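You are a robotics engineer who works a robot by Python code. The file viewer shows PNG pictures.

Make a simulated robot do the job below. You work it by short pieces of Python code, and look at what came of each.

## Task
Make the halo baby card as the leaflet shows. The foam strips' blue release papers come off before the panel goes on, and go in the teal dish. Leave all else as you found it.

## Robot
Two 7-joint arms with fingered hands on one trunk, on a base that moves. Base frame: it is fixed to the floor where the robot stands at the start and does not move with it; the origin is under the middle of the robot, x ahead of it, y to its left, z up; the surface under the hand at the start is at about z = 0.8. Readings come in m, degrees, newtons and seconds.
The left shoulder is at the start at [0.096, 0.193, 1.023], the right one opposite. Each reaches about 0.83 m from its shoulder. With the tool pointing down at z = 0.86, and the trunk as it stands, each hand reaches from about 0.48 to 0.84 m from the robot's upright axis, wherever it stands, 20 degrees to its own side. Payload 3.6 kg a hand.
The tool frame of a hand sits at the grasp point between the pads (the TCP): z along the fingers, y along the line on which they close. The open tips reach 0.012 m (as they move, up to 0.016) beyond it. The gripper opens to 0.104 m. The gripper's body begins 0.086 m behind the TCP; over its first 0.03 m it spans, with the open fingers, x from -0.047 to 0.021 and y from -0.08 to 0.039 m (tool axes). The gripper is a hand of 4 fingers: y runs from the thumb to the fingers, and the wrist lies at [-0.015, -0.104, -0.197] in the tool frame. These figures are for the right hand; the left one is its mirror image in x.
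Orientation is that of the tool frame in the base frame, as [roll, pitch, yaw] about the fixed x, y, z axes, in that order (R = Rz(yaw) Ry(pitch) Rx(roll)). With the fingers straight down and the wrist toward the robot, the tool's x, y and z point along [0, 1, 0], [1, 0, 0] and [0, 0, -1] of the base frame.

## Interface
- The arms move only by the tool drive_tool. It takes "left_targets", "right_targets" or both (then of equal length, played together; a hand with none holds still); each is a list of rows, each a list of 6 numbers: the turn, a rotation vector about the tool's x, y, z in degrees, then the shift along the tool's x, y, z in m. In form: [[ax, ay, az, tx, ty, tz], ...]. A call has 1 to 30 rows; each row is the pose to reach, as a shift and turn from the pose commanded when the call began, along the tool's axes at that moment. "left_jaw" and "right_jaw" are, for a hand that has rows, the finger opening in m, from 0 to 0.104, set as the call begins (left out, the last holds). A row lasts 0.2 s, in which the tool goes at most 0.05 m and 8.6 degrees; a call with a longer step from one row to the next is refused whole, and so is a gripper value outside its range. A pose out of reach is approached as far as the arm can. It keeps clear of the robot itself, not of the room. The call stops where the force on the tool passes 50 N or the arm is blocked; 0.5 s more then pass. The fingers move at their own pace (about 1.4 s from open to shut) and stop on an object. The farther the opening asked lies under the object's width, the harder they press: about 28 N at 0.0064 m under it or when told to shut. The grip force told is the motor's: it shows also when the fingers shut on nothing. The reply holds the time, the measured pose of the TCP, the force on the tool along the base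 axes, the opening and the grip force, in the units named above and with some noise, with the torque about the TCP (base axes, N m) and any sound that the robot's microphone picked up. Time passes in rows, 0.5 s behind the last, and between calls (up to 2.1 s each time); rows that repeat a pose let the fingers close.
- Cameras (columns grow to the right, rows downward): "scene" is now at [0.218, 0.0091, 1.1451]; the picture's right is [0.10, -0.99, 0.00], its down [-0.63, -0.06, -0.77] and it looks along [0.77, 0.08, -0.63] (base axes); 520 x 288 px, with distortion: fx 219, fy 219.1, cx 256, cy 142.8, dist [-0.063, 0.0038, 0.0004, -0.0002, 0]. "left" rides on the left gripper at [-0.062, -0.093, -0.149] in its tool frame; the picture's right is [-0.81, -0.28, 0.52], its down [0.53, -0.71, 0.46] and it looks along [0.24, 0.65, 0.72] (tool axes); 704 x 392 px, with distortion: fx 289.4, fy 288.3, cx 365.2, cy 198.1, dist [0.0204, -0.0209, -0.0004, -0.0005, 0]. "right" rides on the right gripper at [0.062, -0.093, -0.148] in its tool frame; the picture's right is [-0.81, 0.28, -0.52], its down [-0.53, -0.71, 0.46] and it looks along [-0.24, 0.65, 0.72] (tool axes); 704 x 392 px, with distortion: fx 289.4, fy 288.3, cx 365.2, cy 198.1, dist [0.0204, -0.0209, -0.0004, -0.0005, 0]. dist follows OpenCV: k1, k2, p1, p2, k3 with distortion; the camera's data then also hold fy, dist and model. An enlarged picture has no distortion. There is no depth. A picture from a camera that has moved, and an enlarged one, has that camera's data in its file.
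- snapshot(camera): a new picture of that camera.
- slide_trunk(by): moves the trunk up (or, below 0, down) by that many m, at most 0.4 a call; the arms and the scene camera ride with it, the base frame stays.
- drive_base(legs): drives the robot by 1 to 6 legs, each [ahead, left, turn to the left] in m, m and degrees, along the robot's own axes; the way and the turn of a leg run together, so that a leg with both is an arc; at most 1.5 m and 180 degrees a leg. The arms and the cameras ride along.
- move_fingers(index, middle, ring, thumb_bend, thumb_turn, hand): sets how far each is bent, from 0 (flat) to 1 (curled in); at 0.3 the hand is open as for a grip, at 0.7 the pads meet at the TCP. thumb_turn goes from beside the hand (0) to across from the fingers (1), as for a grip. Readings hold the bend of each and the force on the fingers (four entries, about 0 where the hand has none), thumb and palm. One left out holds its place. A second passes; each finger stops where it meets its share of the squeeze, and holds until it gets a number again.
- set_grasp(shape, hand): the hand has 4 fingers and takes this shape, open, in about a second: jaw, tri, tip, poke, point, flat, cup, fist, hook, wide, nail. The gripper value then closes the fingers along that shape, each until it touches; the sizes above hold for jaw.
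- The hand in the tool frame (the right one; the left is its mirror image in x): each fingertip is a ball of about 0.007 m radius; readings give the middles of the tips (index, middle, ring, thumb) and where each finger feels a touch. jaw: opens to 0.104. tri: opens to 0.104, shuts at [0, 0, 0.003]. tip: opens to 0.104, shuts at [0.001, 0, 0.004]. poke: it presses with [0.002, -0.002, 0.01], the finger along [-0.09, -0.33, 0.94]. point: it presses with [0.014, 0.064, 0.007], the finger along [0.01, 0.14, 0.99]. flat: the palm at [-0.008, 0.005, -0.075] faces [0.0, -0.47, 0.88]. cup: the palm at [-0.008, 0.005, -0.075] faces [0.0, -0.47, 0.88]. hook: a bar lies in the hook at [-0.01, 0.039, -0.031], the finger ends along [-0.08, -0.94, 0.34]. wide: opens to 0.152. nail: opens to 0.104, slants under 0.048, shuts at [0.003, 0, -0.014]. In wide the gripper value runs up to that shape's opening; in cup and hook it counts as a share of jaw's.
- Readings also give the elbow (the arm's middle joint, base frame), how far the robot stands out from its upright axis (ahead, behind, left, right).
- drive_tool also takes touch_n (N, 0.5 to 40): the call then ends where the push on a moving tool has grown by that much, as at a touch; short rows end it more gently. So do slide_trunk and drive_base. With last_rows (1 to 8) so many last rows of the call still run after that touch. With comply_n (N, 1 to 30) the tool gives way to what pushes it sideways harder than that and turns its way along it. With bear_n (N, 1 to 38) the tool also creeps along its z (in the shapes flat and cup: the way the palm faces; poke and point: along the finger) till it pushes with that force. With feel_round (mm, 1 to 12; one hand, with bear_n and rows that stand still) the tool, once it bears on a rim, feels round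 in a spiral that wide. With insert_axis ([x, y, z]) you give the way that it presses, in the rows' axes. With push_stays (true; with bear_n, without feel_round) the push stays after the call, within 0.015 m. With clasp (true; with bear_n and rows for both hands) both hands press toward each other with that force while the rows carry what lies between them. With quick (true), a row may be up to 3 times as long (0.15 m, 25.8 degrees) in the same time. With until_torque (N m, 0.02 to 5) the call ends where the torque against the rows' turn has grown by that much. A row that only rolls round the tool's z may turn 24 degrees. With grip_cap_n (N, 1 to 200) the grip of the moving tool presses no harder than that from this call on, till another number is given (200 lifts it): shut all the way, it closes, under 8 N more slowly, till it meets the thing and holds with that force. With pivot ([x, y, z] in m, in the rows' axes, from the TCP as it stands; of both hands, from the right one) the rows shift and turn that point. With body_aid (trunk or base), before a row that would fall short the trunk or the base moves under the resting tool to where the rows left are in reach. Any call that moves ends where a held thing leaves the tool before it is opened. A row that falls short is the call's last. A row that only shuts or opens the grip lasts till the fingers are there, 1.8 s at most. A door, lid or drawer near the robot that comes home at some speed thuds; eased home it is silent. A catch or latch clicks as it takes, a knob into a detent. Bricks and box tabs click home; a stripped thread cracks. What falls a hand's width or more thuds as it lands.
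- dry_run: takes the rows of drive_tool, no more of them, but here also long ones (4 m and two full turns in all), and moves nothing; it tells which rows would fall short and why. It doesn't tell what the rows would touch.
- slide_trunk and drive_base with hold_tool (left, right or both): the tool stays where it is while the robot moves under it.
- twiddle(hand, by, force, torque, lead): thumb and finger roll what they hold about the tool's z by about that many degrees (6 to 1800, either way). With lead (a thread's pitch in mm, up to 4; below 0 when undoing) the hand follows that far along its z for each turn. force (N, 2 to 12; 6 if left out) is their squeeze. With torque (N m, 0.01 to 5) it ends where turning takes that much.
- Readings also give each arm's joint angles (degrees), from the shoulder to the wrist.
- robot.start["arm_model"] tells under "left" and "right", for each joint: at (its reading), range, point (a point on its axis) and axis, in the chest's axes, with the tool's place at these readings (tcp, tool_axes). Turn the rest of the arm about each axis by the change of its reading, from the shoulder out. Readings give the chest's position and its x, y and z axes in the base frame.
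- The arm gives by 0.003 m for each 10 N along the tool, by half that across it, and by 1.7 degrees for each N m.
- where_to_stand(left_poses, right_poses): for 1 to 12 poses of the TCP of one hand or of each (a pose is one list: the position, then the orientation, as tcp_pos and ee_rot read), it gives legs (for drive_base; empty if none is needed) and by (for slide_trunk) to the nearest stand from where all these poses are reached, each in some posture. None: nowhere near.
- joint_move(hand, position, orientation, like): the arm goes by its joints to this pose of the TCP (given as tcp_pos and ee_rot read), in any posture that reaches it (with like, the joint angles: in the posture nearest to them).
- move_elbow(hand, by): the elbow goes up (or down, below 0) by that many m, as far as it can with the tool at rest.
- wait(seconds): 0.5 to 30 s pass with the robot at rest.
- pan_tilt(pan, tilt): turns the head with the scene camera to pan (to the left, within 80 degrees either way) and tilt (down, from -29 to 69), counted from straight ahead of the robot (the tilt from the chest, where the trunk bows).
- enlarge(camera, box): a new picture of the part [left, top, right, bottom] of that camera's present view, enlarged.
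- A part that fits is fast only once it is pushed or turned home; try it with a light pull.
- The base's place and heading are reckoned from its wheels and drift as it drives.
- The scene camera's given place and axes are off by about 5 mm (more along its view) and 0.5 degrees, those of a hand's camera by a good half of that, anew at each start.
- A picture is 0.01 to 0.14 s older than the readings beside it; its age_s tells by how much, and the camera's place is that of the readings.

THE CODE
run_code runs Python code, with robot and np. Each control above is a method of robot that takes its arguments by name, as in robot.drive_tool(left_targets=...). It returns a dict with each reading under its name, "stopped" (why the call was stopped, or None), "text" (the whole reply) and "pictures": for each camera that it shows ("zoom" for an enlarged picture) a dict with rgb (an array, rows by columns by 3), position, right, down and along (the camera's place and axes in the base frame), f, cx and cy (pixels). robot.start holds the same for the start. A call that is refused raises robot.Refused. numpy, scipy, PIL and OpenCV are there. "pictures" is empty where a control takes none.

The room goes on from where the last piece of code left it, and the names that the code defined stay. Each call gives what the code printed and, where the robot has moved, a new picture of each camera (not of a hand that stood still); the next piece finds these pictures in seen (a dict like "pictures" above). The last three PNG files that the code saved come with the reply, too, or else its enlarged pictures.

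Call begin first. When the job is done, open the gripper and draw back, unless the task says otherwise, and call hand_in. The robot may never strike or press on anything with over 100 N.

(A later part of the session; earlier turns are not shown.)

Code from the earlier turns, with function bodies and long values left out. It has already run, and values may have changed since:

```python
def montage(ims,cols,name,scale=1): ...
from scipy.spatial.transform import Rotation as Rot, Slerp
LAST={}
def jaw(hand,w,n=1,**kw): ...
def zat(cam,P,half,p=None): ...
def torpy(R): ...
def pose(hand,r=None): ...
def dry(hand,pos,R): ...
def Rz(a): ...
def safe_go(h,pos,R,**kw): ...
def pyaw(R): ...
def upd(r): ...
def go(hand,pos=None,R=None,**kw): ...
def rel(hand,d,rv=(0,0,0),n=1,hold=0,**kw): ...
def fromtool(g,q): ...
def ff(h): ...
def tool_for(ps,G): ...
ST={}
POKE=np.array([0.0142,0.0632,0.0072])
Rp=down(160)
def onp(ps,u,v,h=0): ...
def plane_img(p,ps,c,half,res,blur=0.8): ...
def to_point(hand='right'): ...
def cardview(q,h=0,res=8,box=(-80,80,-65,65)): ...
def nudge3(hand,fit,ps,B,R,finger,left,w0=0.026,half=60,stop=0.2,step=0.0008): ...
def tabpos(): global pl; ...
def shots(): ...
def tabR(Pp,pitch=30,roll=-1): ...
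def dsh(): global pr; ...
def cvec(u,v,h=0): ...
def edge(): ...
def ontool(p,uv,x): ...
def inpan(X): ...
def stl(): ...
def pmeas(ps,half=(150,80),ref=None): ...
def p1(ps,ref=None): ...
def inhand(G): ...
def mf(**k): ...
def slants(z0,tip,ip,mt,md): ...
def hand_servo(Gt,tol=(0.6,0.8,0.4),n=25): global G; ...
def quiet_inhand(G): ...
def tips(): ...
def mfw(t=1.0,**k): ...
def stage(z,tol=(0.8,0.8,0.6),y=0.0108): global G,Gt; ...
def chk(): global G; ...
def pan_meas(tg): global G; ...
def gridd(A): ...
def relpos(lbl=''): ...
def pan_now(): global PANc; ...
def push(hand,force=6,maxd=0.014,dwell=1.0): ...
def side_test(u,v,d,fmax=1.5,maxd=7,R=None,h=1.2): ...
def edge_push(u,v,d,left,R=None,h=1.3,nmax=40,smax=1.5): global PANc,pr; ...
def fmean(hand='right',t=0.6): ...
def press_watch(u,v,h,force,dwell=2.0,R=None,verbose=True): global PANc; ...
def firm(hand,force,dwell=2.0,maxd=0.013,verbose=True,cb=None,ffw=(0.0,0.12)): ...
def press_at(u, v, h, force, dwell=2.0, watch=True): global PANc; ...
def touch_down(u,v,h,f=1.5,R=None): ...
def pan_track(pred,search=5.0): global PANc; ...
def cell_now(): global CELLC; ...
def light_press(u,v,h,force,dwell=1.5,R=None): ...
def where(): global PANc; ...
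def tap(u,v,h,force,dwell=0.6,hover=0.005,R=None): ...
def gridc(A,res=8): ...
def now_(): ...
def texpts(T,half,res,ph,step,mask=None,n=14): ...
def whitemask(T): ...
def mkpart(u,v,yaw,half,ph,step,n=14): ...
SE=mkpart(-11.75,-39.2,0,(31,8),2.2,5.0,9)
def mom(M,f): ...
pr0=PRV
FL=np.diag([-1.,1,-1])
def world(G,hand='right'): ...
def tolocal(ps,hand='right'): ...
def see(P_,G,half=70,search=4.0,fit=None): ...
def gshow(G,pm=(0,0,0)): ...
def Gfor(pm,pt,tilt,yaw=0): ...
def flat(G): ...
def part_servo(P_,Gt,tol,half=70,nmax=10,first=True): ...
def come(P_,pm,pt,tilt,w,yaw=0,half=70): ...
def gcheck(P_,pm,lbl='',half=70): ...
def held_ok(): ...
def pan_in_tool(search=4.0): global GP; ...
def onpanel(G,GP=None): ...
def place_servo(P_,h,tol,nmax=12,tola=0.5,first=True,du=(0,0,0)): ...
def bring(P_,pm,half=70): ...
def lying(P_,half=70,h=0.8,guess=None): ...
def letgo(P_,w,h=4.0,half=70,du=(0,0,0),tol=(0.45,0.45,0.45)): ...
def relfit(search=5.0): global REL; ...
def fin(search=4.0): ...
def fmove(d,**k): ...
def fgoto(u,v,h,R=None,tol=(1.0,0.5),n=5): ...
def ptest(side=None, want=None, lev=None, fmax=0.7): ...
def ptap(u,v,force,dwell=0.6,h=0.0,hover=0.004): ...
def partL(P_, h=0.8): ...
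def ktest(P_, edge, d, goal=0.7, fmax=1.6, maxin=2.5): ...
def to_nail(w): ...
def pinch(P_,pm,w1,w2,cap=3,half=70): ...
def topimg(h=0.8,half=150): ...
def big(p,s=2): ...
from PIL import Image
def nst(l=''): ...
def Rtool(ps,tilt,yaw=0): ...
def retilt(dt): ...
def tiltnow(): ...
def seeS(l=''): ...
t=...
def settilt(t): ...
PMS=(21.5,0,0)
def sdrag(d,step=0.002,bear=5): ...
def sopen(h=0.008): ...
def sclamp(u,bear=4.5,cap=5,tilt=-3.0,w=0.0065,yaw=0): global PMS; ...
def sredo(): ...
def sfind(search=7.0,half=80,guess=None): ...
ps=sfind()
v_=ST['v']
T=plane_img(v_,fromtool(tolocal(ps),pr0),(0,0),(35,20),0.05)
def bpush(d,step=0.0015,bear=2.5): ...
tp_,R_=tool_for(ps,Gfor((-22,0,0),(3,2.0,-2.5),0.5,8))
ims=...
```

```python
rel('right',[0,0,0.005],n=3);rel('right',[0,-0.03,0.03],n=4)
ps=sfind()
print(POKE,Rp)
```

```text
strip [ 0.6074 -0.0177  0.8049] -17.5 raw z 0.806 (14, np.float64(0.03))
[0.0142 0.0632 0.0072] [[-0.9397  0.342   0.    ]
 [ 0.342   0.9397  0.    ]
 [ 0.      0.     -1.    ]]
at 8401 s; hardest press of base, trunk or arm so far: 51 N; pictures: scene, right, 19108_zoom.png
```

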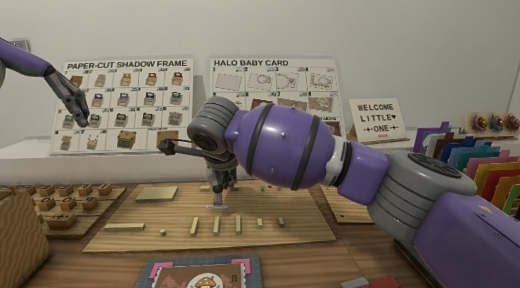

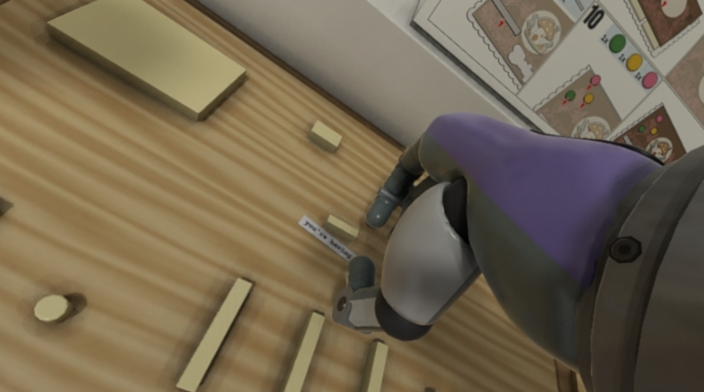

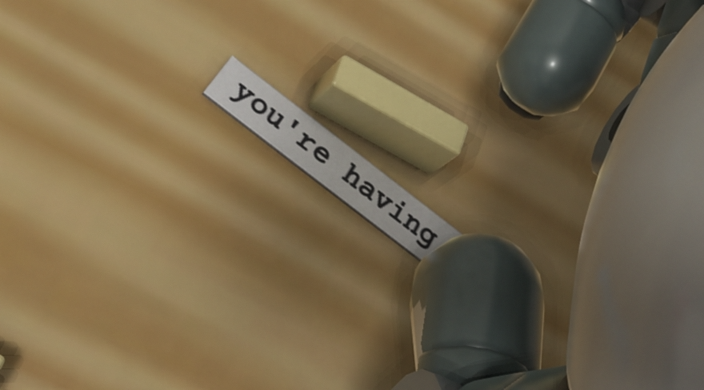

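```python
go('right',[0.58,0.0,0.875]);to_point()
c,Rq=pose('right');tip=c+Rq@POKE;print(tip,LAST['right_fingertips'])
montage([zat('left',tip,16),zat('right',tip,40),zat('scene',tip,14),zat('left',tip,60)],2,'a0.png')
```

```text
[0.6441 0.0052 0.8657] [[0.0142, 0.0629, -0.0009], [-0.0099, -0.0065, -0.0573], [-0.0249, -0.0105, -0.0631], [0.0179, 0.0312, -0.0264]]
at 8410 s; hardest press of base, trunk or arm so far: 51 N; pictures: scene, right, a0.png
```

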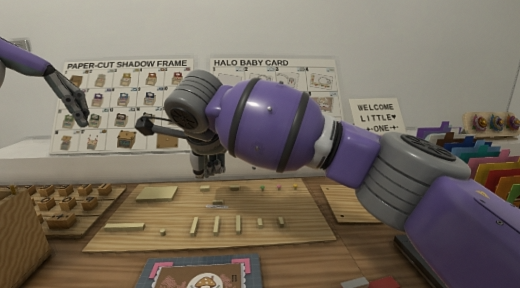

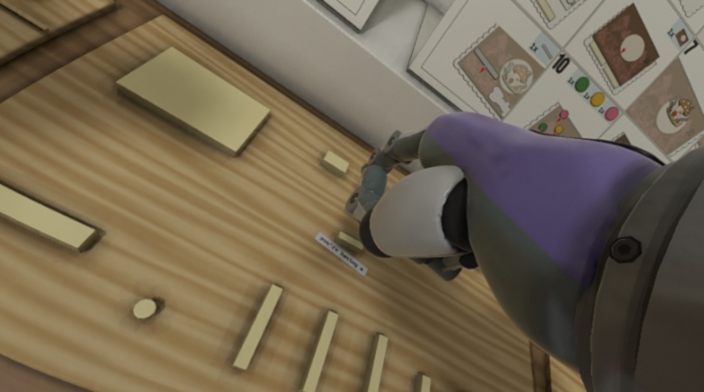

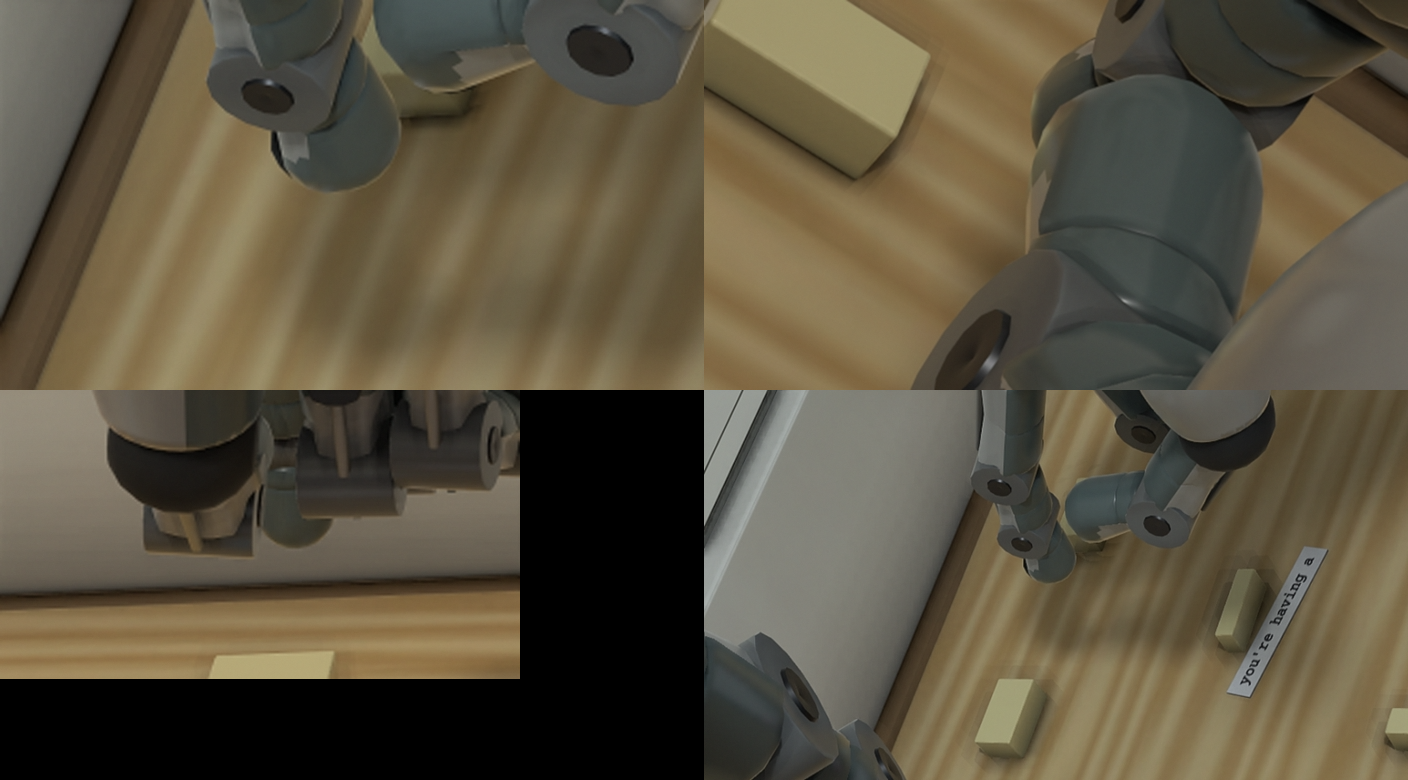

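```python
upd(robot.set_grasp(shape='nail',hand='right'))
ims=[]
for w in (0.064,0.056,0.052,0.048,0.044,0.038):
    jaw('right',w,4,grip_cap_n=3);print(w,LAST['right_grip_width'],(np.array(LAST['right_fingertips'])[[0,3]]*1000).tolist(),LAST['right_bend'])
    if w in(0.056,0.052,0.048,0.044): ims.append(zat('left',pose('right')[0]+[0,0,0.01],50))
montage(ims,2,'a0.png')
for yw in (90,-90):
    tp_,R_=tool_for(ps,Gfor((0,0,0),(3,0,-5),0,yw));print(yw,torpy(R_),dry('right',tp_,R_)[:300])
```

```text
0.064 0.0637 [[-0.2, 39.1, -2.2], [-0.2, -40.2, -3.3]] [0.48, 0.93, 0.95, 0.39, 1.0]
0.056 0.0562 [[-0.1, 34.8, -8.0], [-0.5, -35.3, -9.1]] [0.53, 0.93, 0.95, 0.38, 1.0]
0.052 0.0526 [[0.2, 33.099999999999994, -11.4], [-0.6, -32.9, -12.5]] [0.57, 0.93, 0.95, 0.38, 1.0]
0.048 0.0485 [[1.0, 31.4, -13.299999999999999], [-0.2, -31.8, -14.0]] [0.6, 0.93, 0.95, 0.38, 1.0]
0.044 0.0446 [[1.0, 29.1, -14.3], [1.1, -29.4, -15.4]] [0.62, 0.93, 0.95, 0.4, 1.0]
0.038 0.0368 [[1.9, 26.700000000000003, -14.1], [0.6, -26.4, -15.2]] [0.66, 0.93, 0.95, 0.45, 1.0]
90 [180.       0.     162.4966] every row is in reach
right fingertips at the last pose, as now bent (base frame): [[0.619, 0.006, 0.814], [0.62, -0.026, 0.847], [0.635, -0.033, 0.855], [0.604, -0.044, 0.815]]
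-90 [180.       0.     -17.5034] right hand would fall short: row 4, 5 (row 4: the arm is stretched; short by 0.011 m and 13.0 degrees; no clear posture reaches the last pose from here; it does with the base 0.2 m ahead and 0.0 to the left; it does with the tool turned by [14.0, -27.0, 0.0] degrees about the base axes; with body_ai
at 8428 s; hardest press of base, trunk or arm so far: 51 N; pictures: scene, right, a0.png
```

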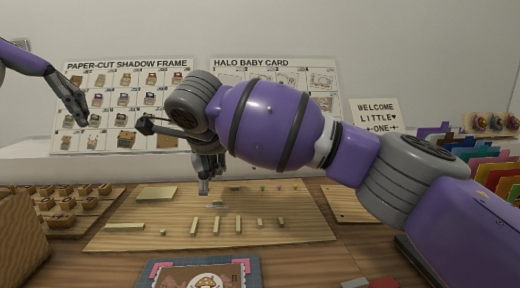

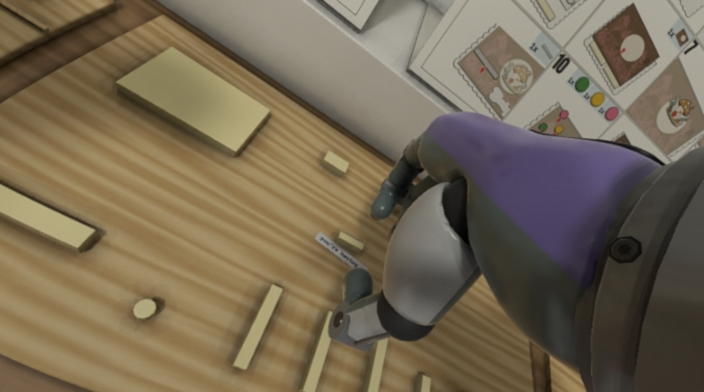

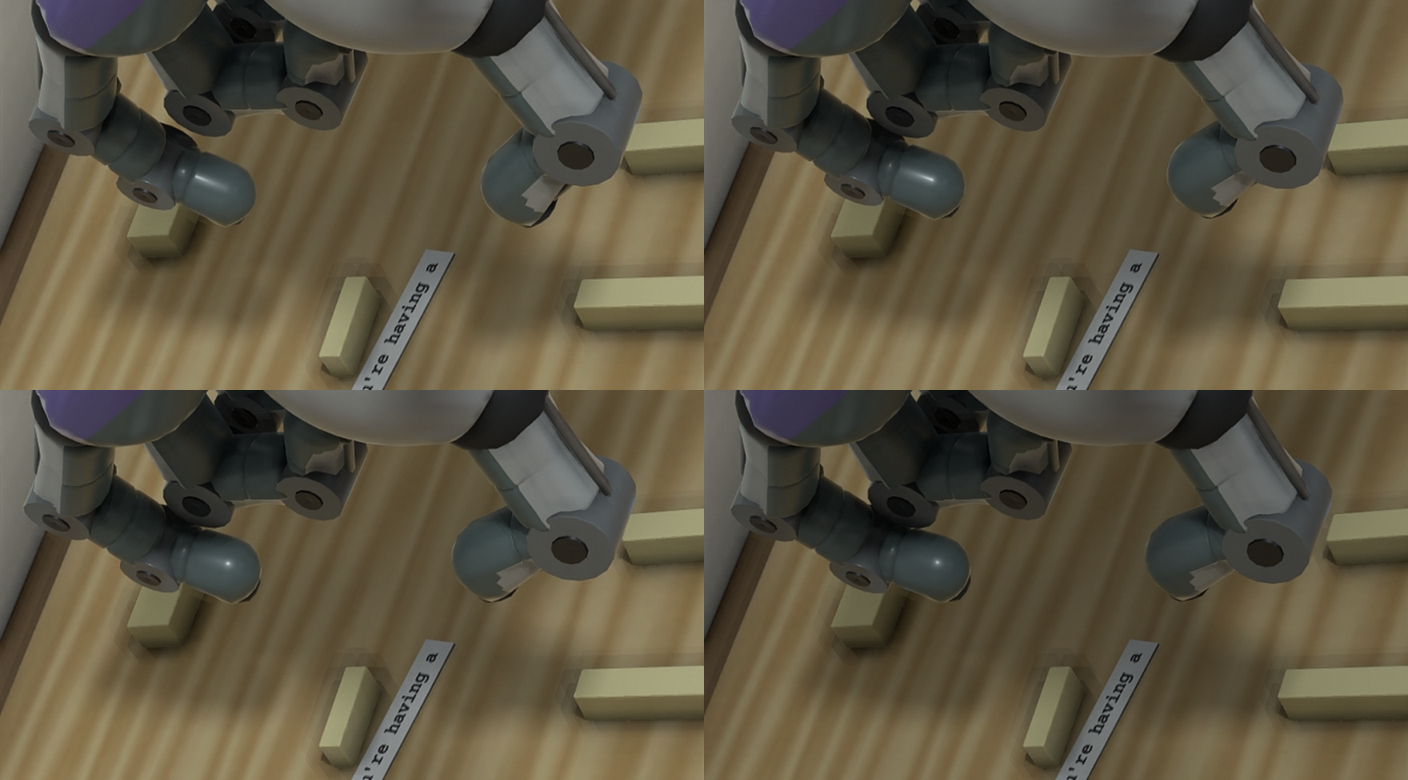

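```python
jaw('right',0.054,3,grip_cap_n=3);PMS=(0,0,0)
tp_,R_=tool_for(ps,Gfor(PMS,(0.3,-0.2,25),-1.0,90));safe_go('right',tp_+[0,0,0.03],R_);go('right',tp_,R_)
def gs2(G): return '%s %s %s'%((G[0]*1000).round(2),Rot.from_matrix(G[1]@Rz(90)@FL).as_euler('xyz',degrees=True).round(1),ST.get('n'))
G=see(SE,tolocal(ps),90,7.0);print(gs2(G));p_=world(G);ST['psw']=(p_[0],Rz(pyaw(p_[1])-90))
part_servo(SE,Gfor(PMS,(0.3,-0.2,10),-1.0,90),(1.0,1.0,1.5),90,5);print(gs2(ST['G']))
ok=part_servo(SE,Gfor(PMS,(0.3,-0.2,4),-1.0,90),(0.7,0.7,1.0),90,8);print(gs2(ST['G']));nst()
montage([zat('left',pose('right')[0],50),ST['v'],zat('scene',pose('right')[0],30)],2,'a0.png')
```

```text
[ 2.09  1.2  24.23] [ 1.1 -0.1  0.2] (15, np.float64(0.02))
   0 [0.48 0.12 0.69] [-0.41  0.03 -0.31] [0. 0.] 0.8
servo ok after 0 [0.48 0.12 0.69] [-0.41  0.03 -0.31]
[ 0.52  0.31 10.69] [ 0.6  0.2 -0.3] (15, np.float64(0.02))
   0 [-0.56 -0.28 -0.43] [ 0.1  -0.03  0.3 ] [0.  0.1] -0.3
servo ok after 0 [-0.56 -0.28 -0.43] [ 0.1  -0.03  0.3 ]
[-0.07 -0.7   3.56] [1.4 0.2 0.3] (15, np.float64(0.02))
 z 808.7 w 0.0542 [0.  0.1] F [0.1, -0.6, -0.3] touch None tips [[0.8, 34.2, -8.9], [0.2, -34.8, -9.8]]
at 8442 s; hardest press of base, trunk or arm so far: 51 N; pictures: scene, right, a0.png
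```

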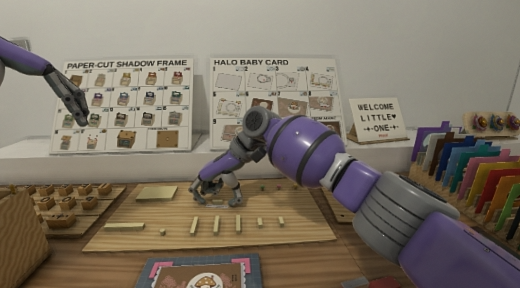

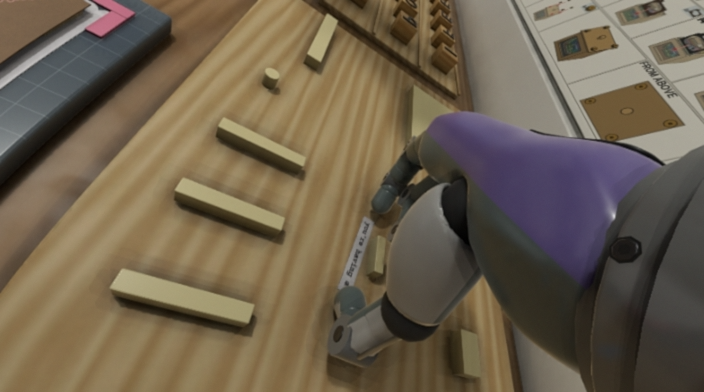

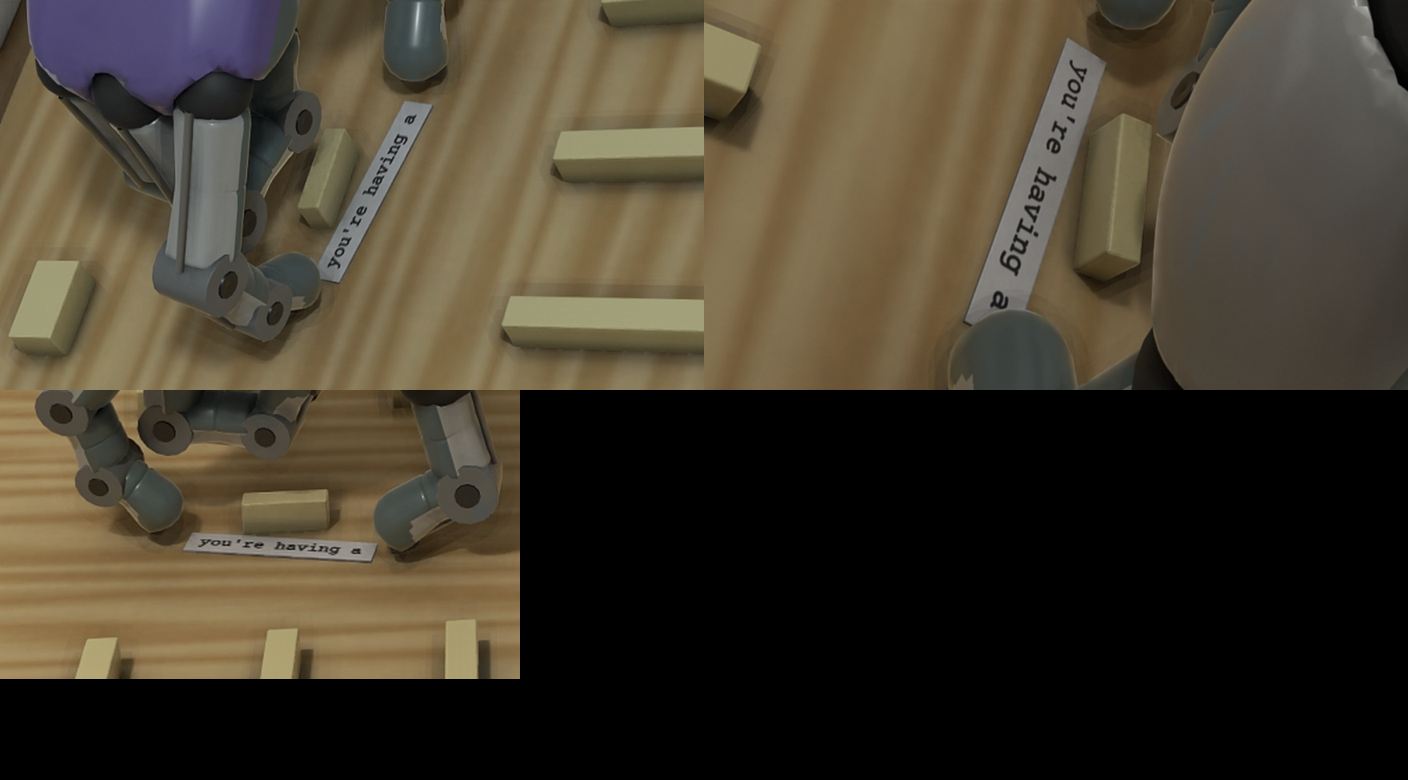

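```python
def gc2(l=''):
    ST['G']=see(SE,ST['G'],90,4.0);print('   ',l,gs2(ST['G']))
def sv(): return zat('scene',world(ST['G'])[0]+[0,0,0.005],20)
upd(robot.drive_tool(right_targets=[[0]*6]*10,bear_n=3));nst('bear');gc2();ims=[sv()]
for w in (0.050,0.047):
    upd(robot.drive_tool(right_targets=[[0]*6]*8,bear_n=3,right_jaw=w,grip_cap_n=4));nst('close');gc2();ims.append(sv())
montage(ims+[zat('left',onp(world(ST['G']),26,0),14)],2,'a0.png')
```

```text
bear z 804.7 w 0.0541 [0.1 3.7] F [-0.18, -0.32, 2.16] touch [None, [-3.2, -31.3, -2.0]] tips [[0.8, 34.2, -8.9], [0.0, -34.5, -10.8]] 
     [-0.9  -0.19  1.45] [ 0.7 -0.1  0.1] (15, np.float64(0.05))
close z 803.1 w 0.0526 [0.3 2.9] F [-0.34, -0.99, 2.07] touch [[-2.2, 26.7, -3.9], [-3.5, -26.8, -2.8]] tips [[1.1, 29.2, -9.4], [0.4, -30.5, -12.2]] 
     [-1.31  0.58  0.29] [-0.1 -0.8 -0.5] (12, np.float64(0.03))
close z 803.1 w 0.0526 [0.5 2.9] F [-0.8, -0.72, 3.04] touch [[1.5, 26.8, -3.6], [-2.6, -26.3, -4.0]] tips [[0.7, 29.8, -11.2], [0.4, -30.5, -12.2]] 
     [-1.02  0.5   0.13] [ 0.1 -1.1 -0.7] (12, np.float64(0.04))
at 8456 s; hardest press of base, trunk or arm so far: 51 N; pictures: scene, right, a0.png
```

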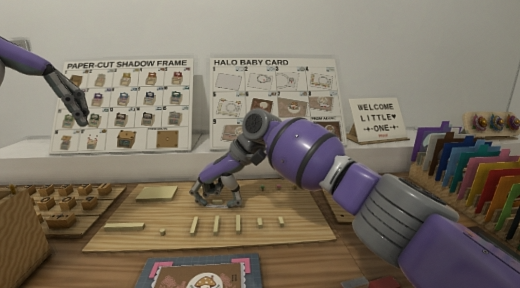

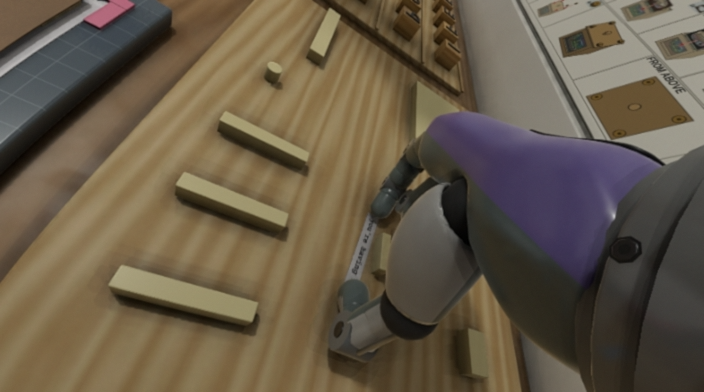

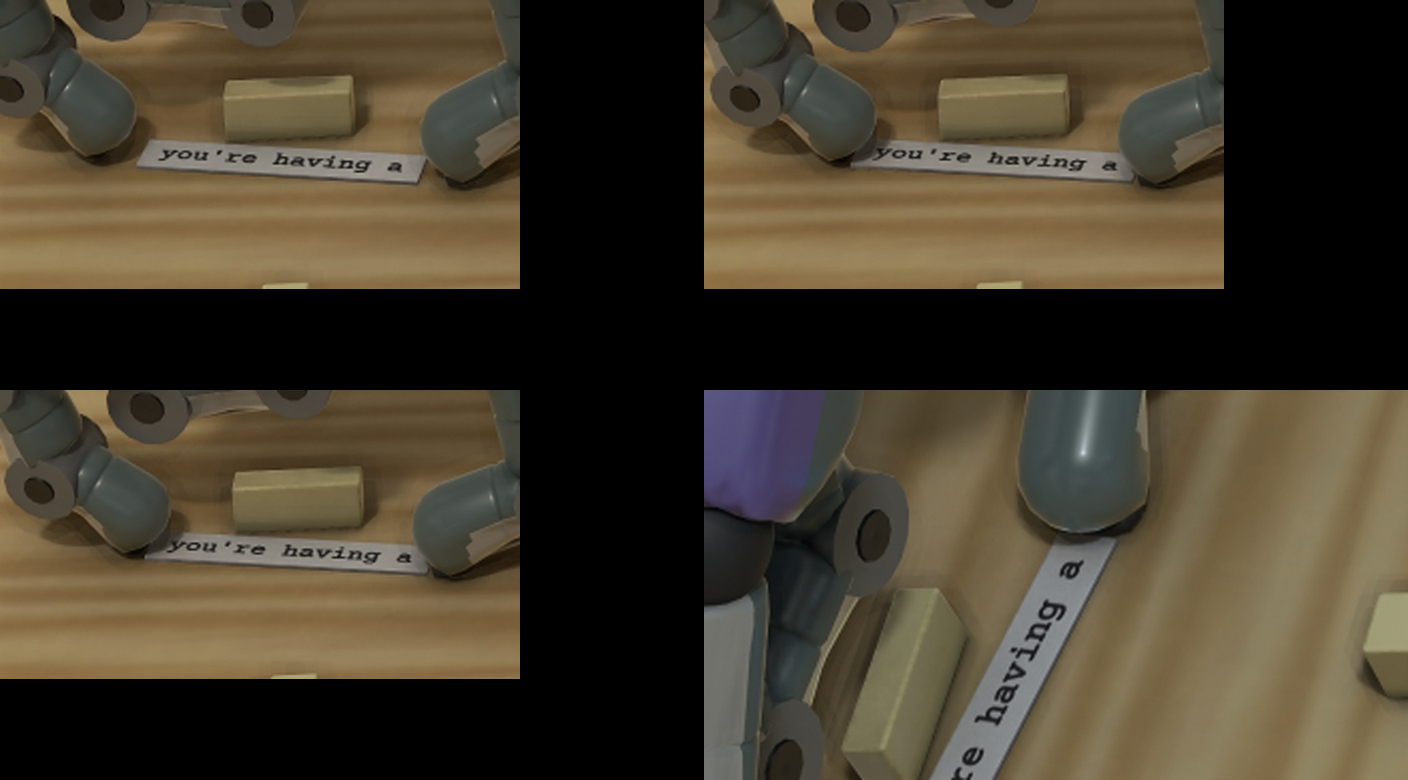

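```python
upd(robot.drive_tool(right_targets=[[0.7,0,0,0,0,0]]*6,bear_n=4));nst('tilt');gc2();ims=[sv()]
upd(robot.drive_tool(right_targets=[[0]*6]*10,bear_n=4,right_jaw=0.040,grip_cap_n=4));nst('close');gc2();ims.append(sv())
montage(ims+[zat('left',onp(world(ST['G']),26,0),14),ST['v']],2,'a0.png')
```

```text
tilt z 802.9 w 0.0522 [2.5 3.1] F [-0.16, -1.28, 3.96] touch [[2.7, 27.3, -2.6], [-3.5, -26.8, -4.3]] tips [[1.6, 29.0, -11.4], [0.4, -32.3, -11.6]] 
     [-1.08  0.34 -0.12] [-0.1 -1.1 -0.8] (12, np.float64(0.04))
close z 802.9 w 0.0522 [2.6 2.8] F [0.0, -0.84, 3.89] touch [[2.9, 26.9, -2.3], [-3.2, -27.2, -3.7]] tips [[0.7, 29.5, -11.2], [0.4, -32.3, -11.6]] 
     [-1.03  0.34 -0.31] [ 0.  -1.  -0.7] (12, np.float64(0.03))
at 8466 s; hardest press of base, trunk or arm so far: 51 N; pictures: scene, a0.png
```

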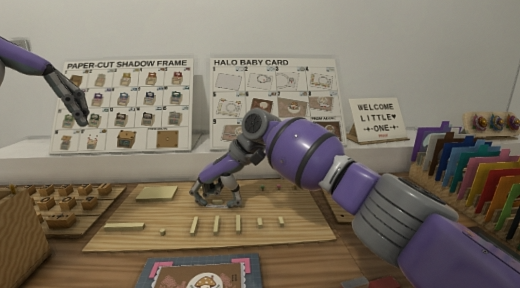

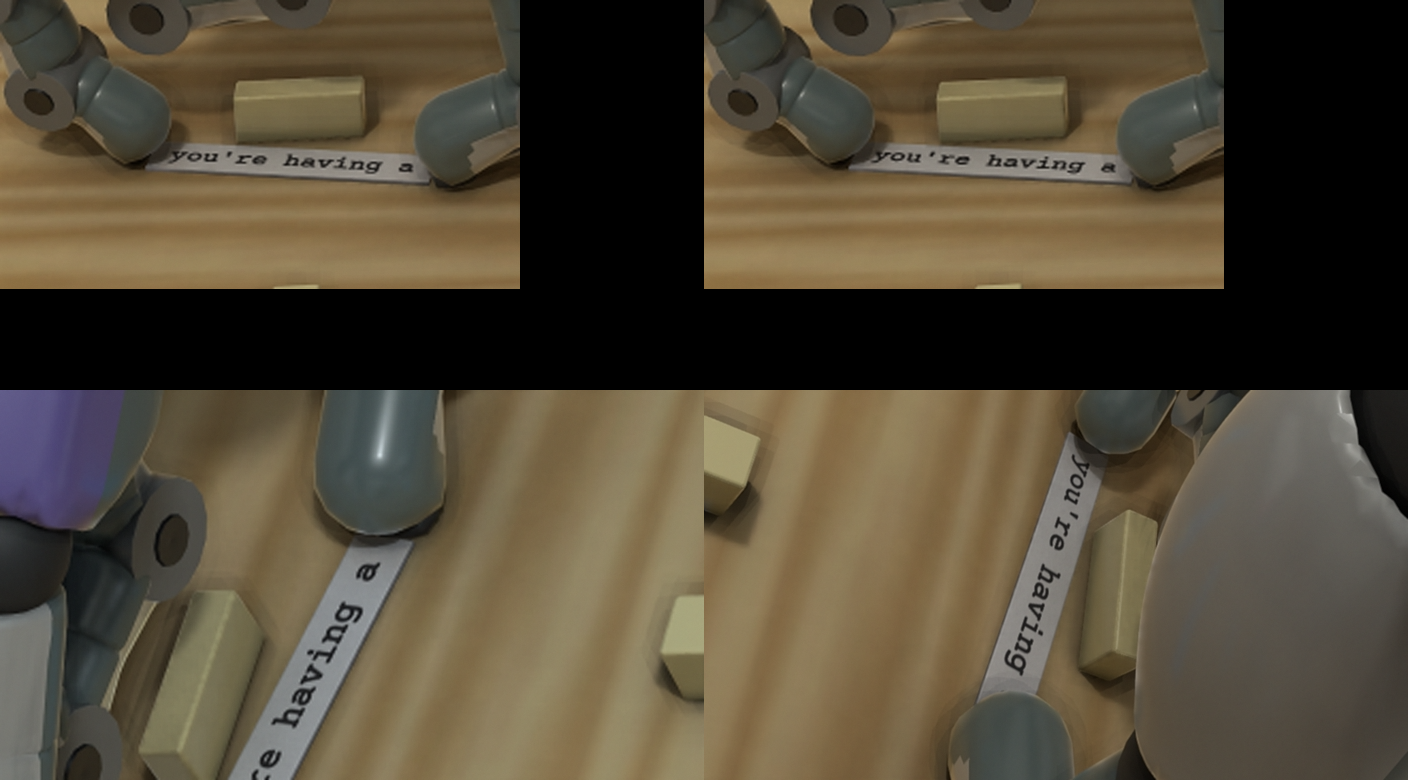

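```python
print(LAST['right_grip_force'])
upd(robot.drive_tool(right_targets=[[0]*6]*10,bear_n=5,right_jaw=0.030,grip_cap_n=8));nst('close');print(LAST['right_grip_force']);gc2();ims=[sv()]
montage(ims+[zat('left',onp(world(ST['G']),26,0),14),ST['v']],2,'a0.png')
```

```text
4.1
close z 800.7 w 0.0317 [0. 0.] F [-0.59, -2.37, 3.22] touch None tips [[2.0, 19.6, -15.9], [2.4, -20.5, -16.3]] stopped in row 5 (right hand): the held thing left the tool; the commanded pose is now the measured one
8.2
Traceback (most recent call last):
  File "code412", line 2, in <module>
    upd(robot.drive_tool(right_targets=[[0]*6]*10,bear_n=5,right_jaw=0.030,grip_cap_n=8));nst('close');print(LAST['right_grip_force']);gc2();ims=[sv()]
                                                                                                                                       ~~~^^
  File "code410", line 2, in gc2
    ST['G']=see(SE,ST['G'],90,4.0);print('   ',l,gs2(ST['G']))
            ~~~^^^^^^^^^^^^^^^^^^^
  File "code358", line 9, in see
    if n<3: raise RuntimeError('piece lost')
            ^^^^^^^^^^^^^^^^^^^^^^^^^^^^^^^^
RuntimeError: piece lost
at 8470 s; hardest press of base, trunk or arm so far: 51 N; pictures: scene, right, 19181_zoom.png
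```

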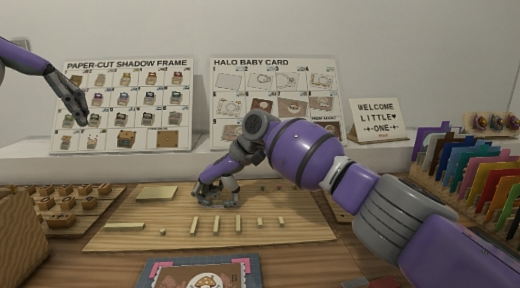

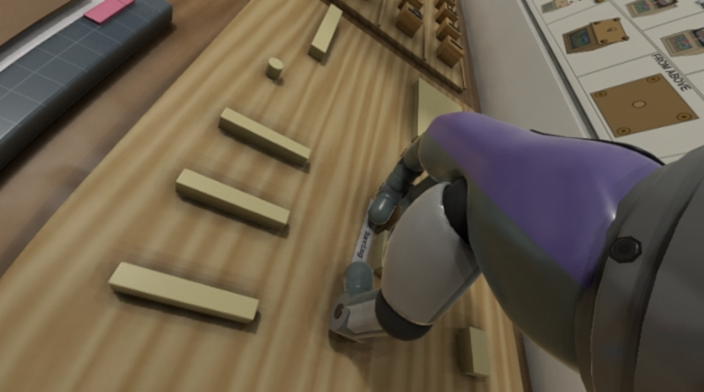

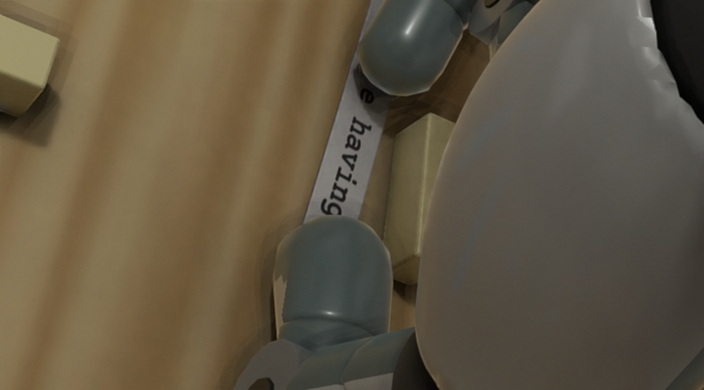

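```python
rel('right',[0,0,0.006],n=3);jaw('right',0.054,3,grip_cap_n=3);rel('right',[0,0,0.024],n=4)
ps=sfind(8.0,90)
rel('right',[0,0,0.02],n=3)
upd(robot.set_grasp(shape='tip',hand='right'));ims=[]
for w in (0.044,0.038,0.032):
    jaw('right',w,4,grip_cap_n=3);print(w,LAST['right_grip_width'],(np.array(LAST['right_fingertips'])[[0,3]]*1000).round(1).tolist(),LAST['right_bend'])
    ims.append(zat('scene',pose('right')[0],22))
c,Rq=pose('right');t=np.array(LAST['right_fingertips'])
ims+=[zat('left',c+Rq@t[3],14),zat('left',c+Rq@t[0],14),zat('right',c+Rq@t[0],25)]
montage(ims,2,'a0.png')
```

```text
Traceback (most recent call last):
  File "code413", line 2, in <module>
    ps=sfind(8.0,90)
  File "code404", line 3, in sfind
    G=see(SE,tolocal(guess or ST['psw']),half,search);p_=world(G);ST['G']=G;ST['psw']=(np.r_[p_[0][:2],0.8049],Rz(pyaw(p_[1])-90))
  File "code358", line 9, in see
    if n<3: raise RuntimeError('piece lost')
            ^^^^^^^^^^^^^^^^^^^^^^^^^^^^^^^^
RuntimeError: piece lost
at 8477 s; hardest press of base, trunk or arm so far: 51 N; pictures: scene, right, 19186_zoom.png
```

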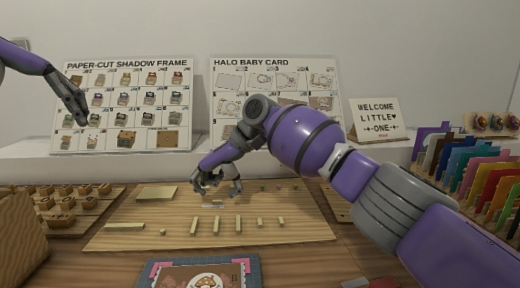

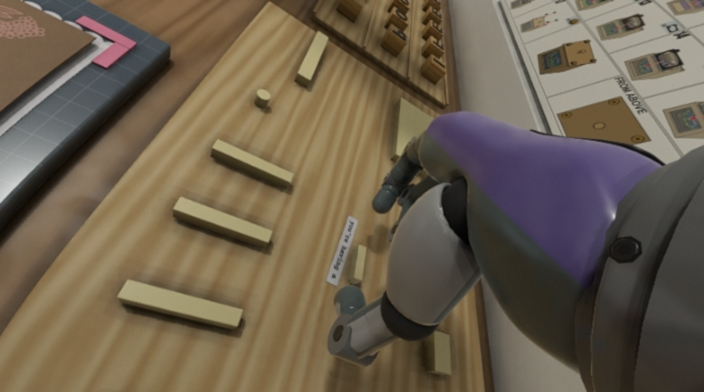

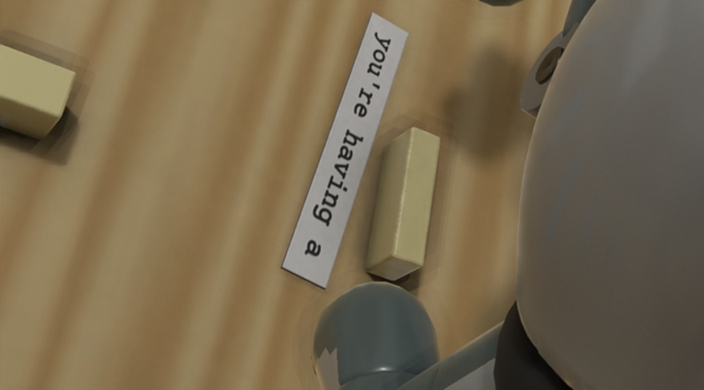

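```python
ps=sfind(7.0,90,guess=(onp(ST['psw'],-9,0),ST['psw'][1]))
rel('right',[0,0,0.02],n=3)
upd(robot.set_grasp(shape='tip',hand='right'));ims=[]
for w in (0.044,0.038,0.032):
    jaw('right',w,4,grip_cap_n=3);print(w,LAST['right_grip_width'],(np.array(LAST['right_fingertips'])[[0,3]]*1000).round(1).tolist(),LAST['right_bend'])
    ims.append(zat('scene',pose('right')[0],22))
c,Rq=pose('right');t=np.array(LAST['right_fingertips'])
ims+=[zat('left',c+Rq@t[3],14),zat('left',c+Rq@t[0],14),zat('right',c+Rq@t[0],25)]
montage(ims,2,'a0.png')
```

```text
strip [ 0.6098 -0.0066  0.8049] -15.3 raw z 0.8048 (15, np.float64(0.03))
0.044 0.0437 [[0.0, 29.2, 4.0], [-0.2, -29.9, 3.3]] [0.52, 0.93, 0.95, 0.53, 1.0]
0.038 0.039 [[-0.1, 25.8, 4.4], [0.1, -26.9, 3.2]] [0.55, 0.93, 0.95, 0.55, 1.0]
0.032 0.0322 [[1.0, 22.8, 3.7], [-0.3, -24.6, 2.5]] [0.58, 0.93, 0.95, 0.58, 1.0]
at 8493 s; hardest press of base, trunk or arm so far: 51 N; pictures: scene, right, a0.png
```

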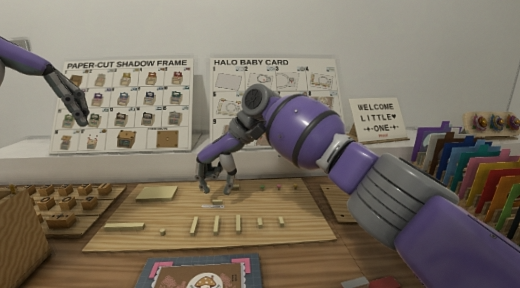

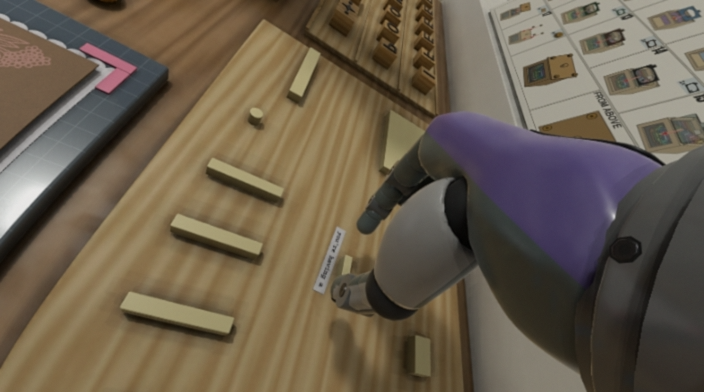

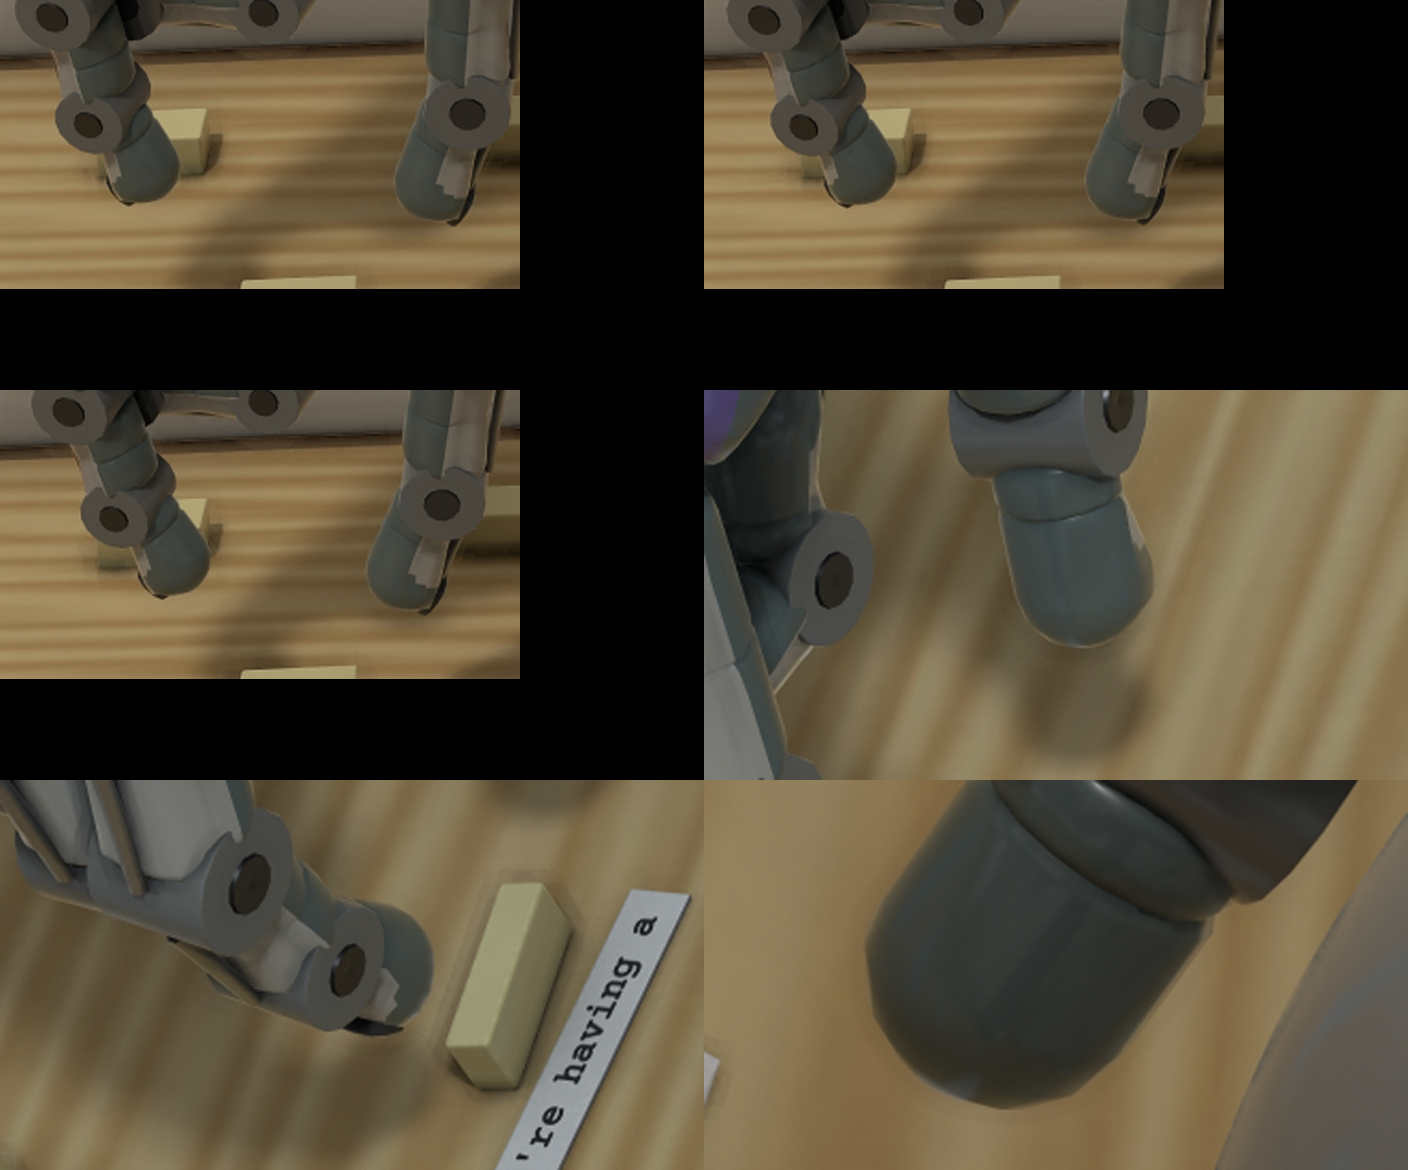

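```python
jaw('right',0.046,3,grip_cap_n=3)
part_servo(SE,Gfor(PMS,(0.0,-0.3,26),-0.5,90),(1.0,1.0,1.5),90,4);print(gs2(ST['G']))
ok=part_servo(SE,Gfor(PMS,(0.0,-0.3,16),-0.5,90),(0.7,0.7,1.0),90,8);print(gs2(ST['G']));nst()
upd(robot.drive_tool(right_targets=[[0]*6]*10,bear_n=3));nst('bear');gc2();ims=[sv()]
montage(ims+[zat('left',onp(world(ST['G']),26,0),14),ST['v']],2,'a0.png')
```

```text
0 [-1.26  0.69 -0.66] [ 0.1  -0.03  0.04] [0.  0.1] -0.7
   1 [-0.84  0.69 -0.33] [ 0.07 -0.12 -0.05] [0.  0.1] -0.5
servo ok after 1 [-0.84  0.69 -0.33] [ 0.07 -0.12 -0.05]
[ 0.61 -1.26 25.66] [ 0.8  0.3 -0. ] (14, np.float64(0.02))
right t=8500.3 pos=[0.6081, -0.0076, 0.8221] rot=[179.4, 0.0, 164.7] F=[-0.1, 0.1, 0.0] w=0.0451 gf=0.0 ff=[0.0, 0.0, 0.0, 0.1, 0.0, 0.1]
   err [-0.0022 -0.0004  0.0022]
   0 [ 1.99 -1.36  1.66] [ 0.1  -0.03 -0.25] [0. 0.] 0.0
   1 [-0.79  0.39  0.1 ] [-0.51  0.03 -0.11] [0.1 0. ] 0.4
   2 [ 0.86 -0.07  0.99] [-0.51  0.03 -0.3 ] [0.  0.1] -0.2
   3 [-1.62  1.2  -0.76] [ 0.07 -0.12 -0.07] [0.  0.1] -0.9
   4 [ 0.45 -0.66  0.12] [ 0.07 -0.12 -0.26] [0.1 0.1] 0.4
servo ok after 4 [ 0.45 -0.66  0.12] [ 0.07 -0.12 -0.26]
[-0.56  0.21 16.12] [ 0.3 -0.6 -0.3] (12, np.float64(0.02))
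 z 820.8 w 0.0451 [0.1 0.1] F [-0.2, -0.6, 0.4] touch None tips [[1.2, 30.2, 3.9], [0.5, -30.9, 3.5]] 
bear z 817.5 w 0.0464 [0.1 4.3] F [0.24, -0.17, 2.51] touch [None, [3.7, -34.4, 12.6]] tips [[1.2, 30.2, 3.9], [0.5, -30.9, 3.5]] 
     [-1.5   1.2  14.94] [-0.4 -1.  -0.4] (12, np.float64(0.03))
at 8512 s; hardest press of base, trunk or arm so far: 51 N; pictures: scene, right, a0.png
```

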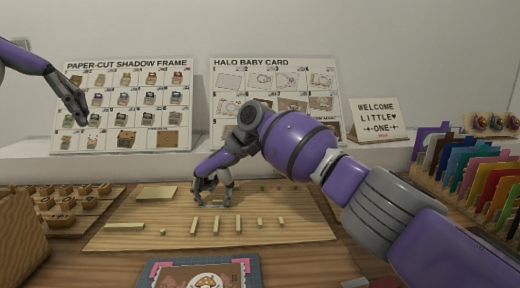

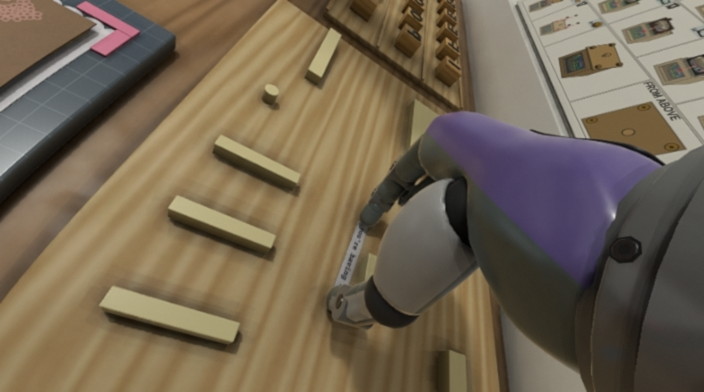

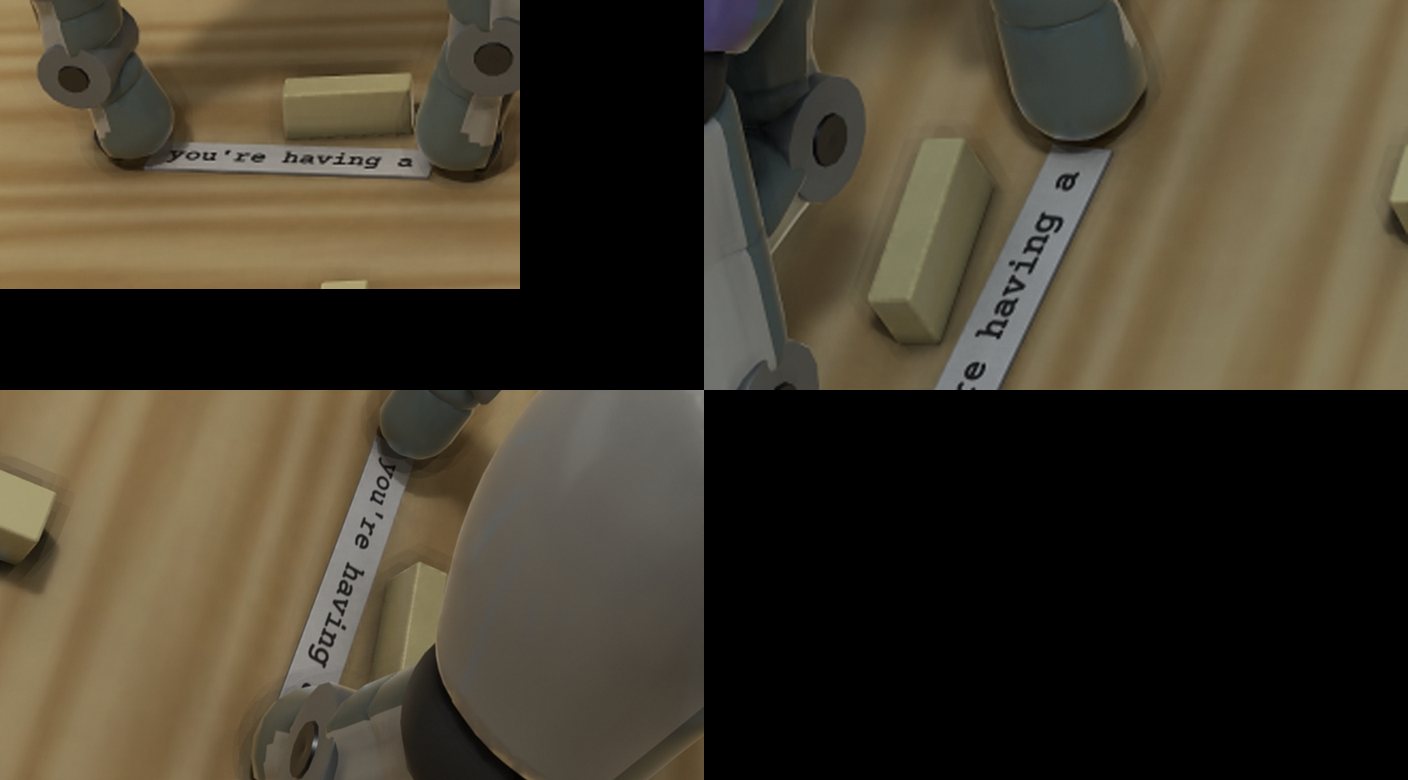

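```python
for k in range(4):
    upd(robot.drive_tool(right_targets=[[0.7,0,0,0,0,0]]*5,bear_n=3));nst('tilt')
    if ff('right')[0]>0.7: break
gc2();ims=[sv()]
for w in (0.040,0.034):
    upd(robot.drive_tool(right_targets=[[0]*6]*8,bear_n=3,right_jaw=w,grip_cap_n=3));nst('close');gc2();ims.append(sv())
montage(ims+[zat('left',onp(world(ST['G']),26,0),14)],2,'a0.png')
```

```text
tilt z 817.5 w 0.0459 [0.6 2. ] F [0.49, -0.06, 2.95] touch [[2.7, 31.9, 11.8], [4.0, -35.4, 11.0]] tips [[0.2, 30.6, 3.8], [0.5, -30.9, 3.5]] 
tilt z 817.3 w 0.0462 [1.  0.2] F [-0.71, -0.29, 3.26] touch [[3.3, 32.3, 12.1], None] tips [[-0.2, 30.4, 3.2], [0.5, -30.9, 3.5]] 
     [-1.81  1.02 14.64] [-1.2 -1.5 -0.4] (12, np.float64(0.03))
close z 817.4 w 0.0417 [3.6 0.1] F [-0.51, -0.24, 2.94] touch [[2.4, 29.9, 12.0], None] tips [[0.4, 27.9, 4.6], [0.5, -29.1, 2.4]] 
     [-0.9   0.05 15.36] [-1.1 -1.8 -0.3] (12, np.float64(0.02))
close z 819.5 w 0.0329 [3.7 0. ] F [-0.07, -0.08, 3.26] touch [[3.6, 25.2, 13.2], None] tips [[0.3, 23.6, 3.7], [0.9, -25.4, 3.3]] 
     [-1.81 -1.31 15.64] [-2.  -1.8  0.2] (10, np.float64(0.03))
at 8528 s; hardest press of base, trunk or arm so far: 51 N; pictures: scene, right, a0.png
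```

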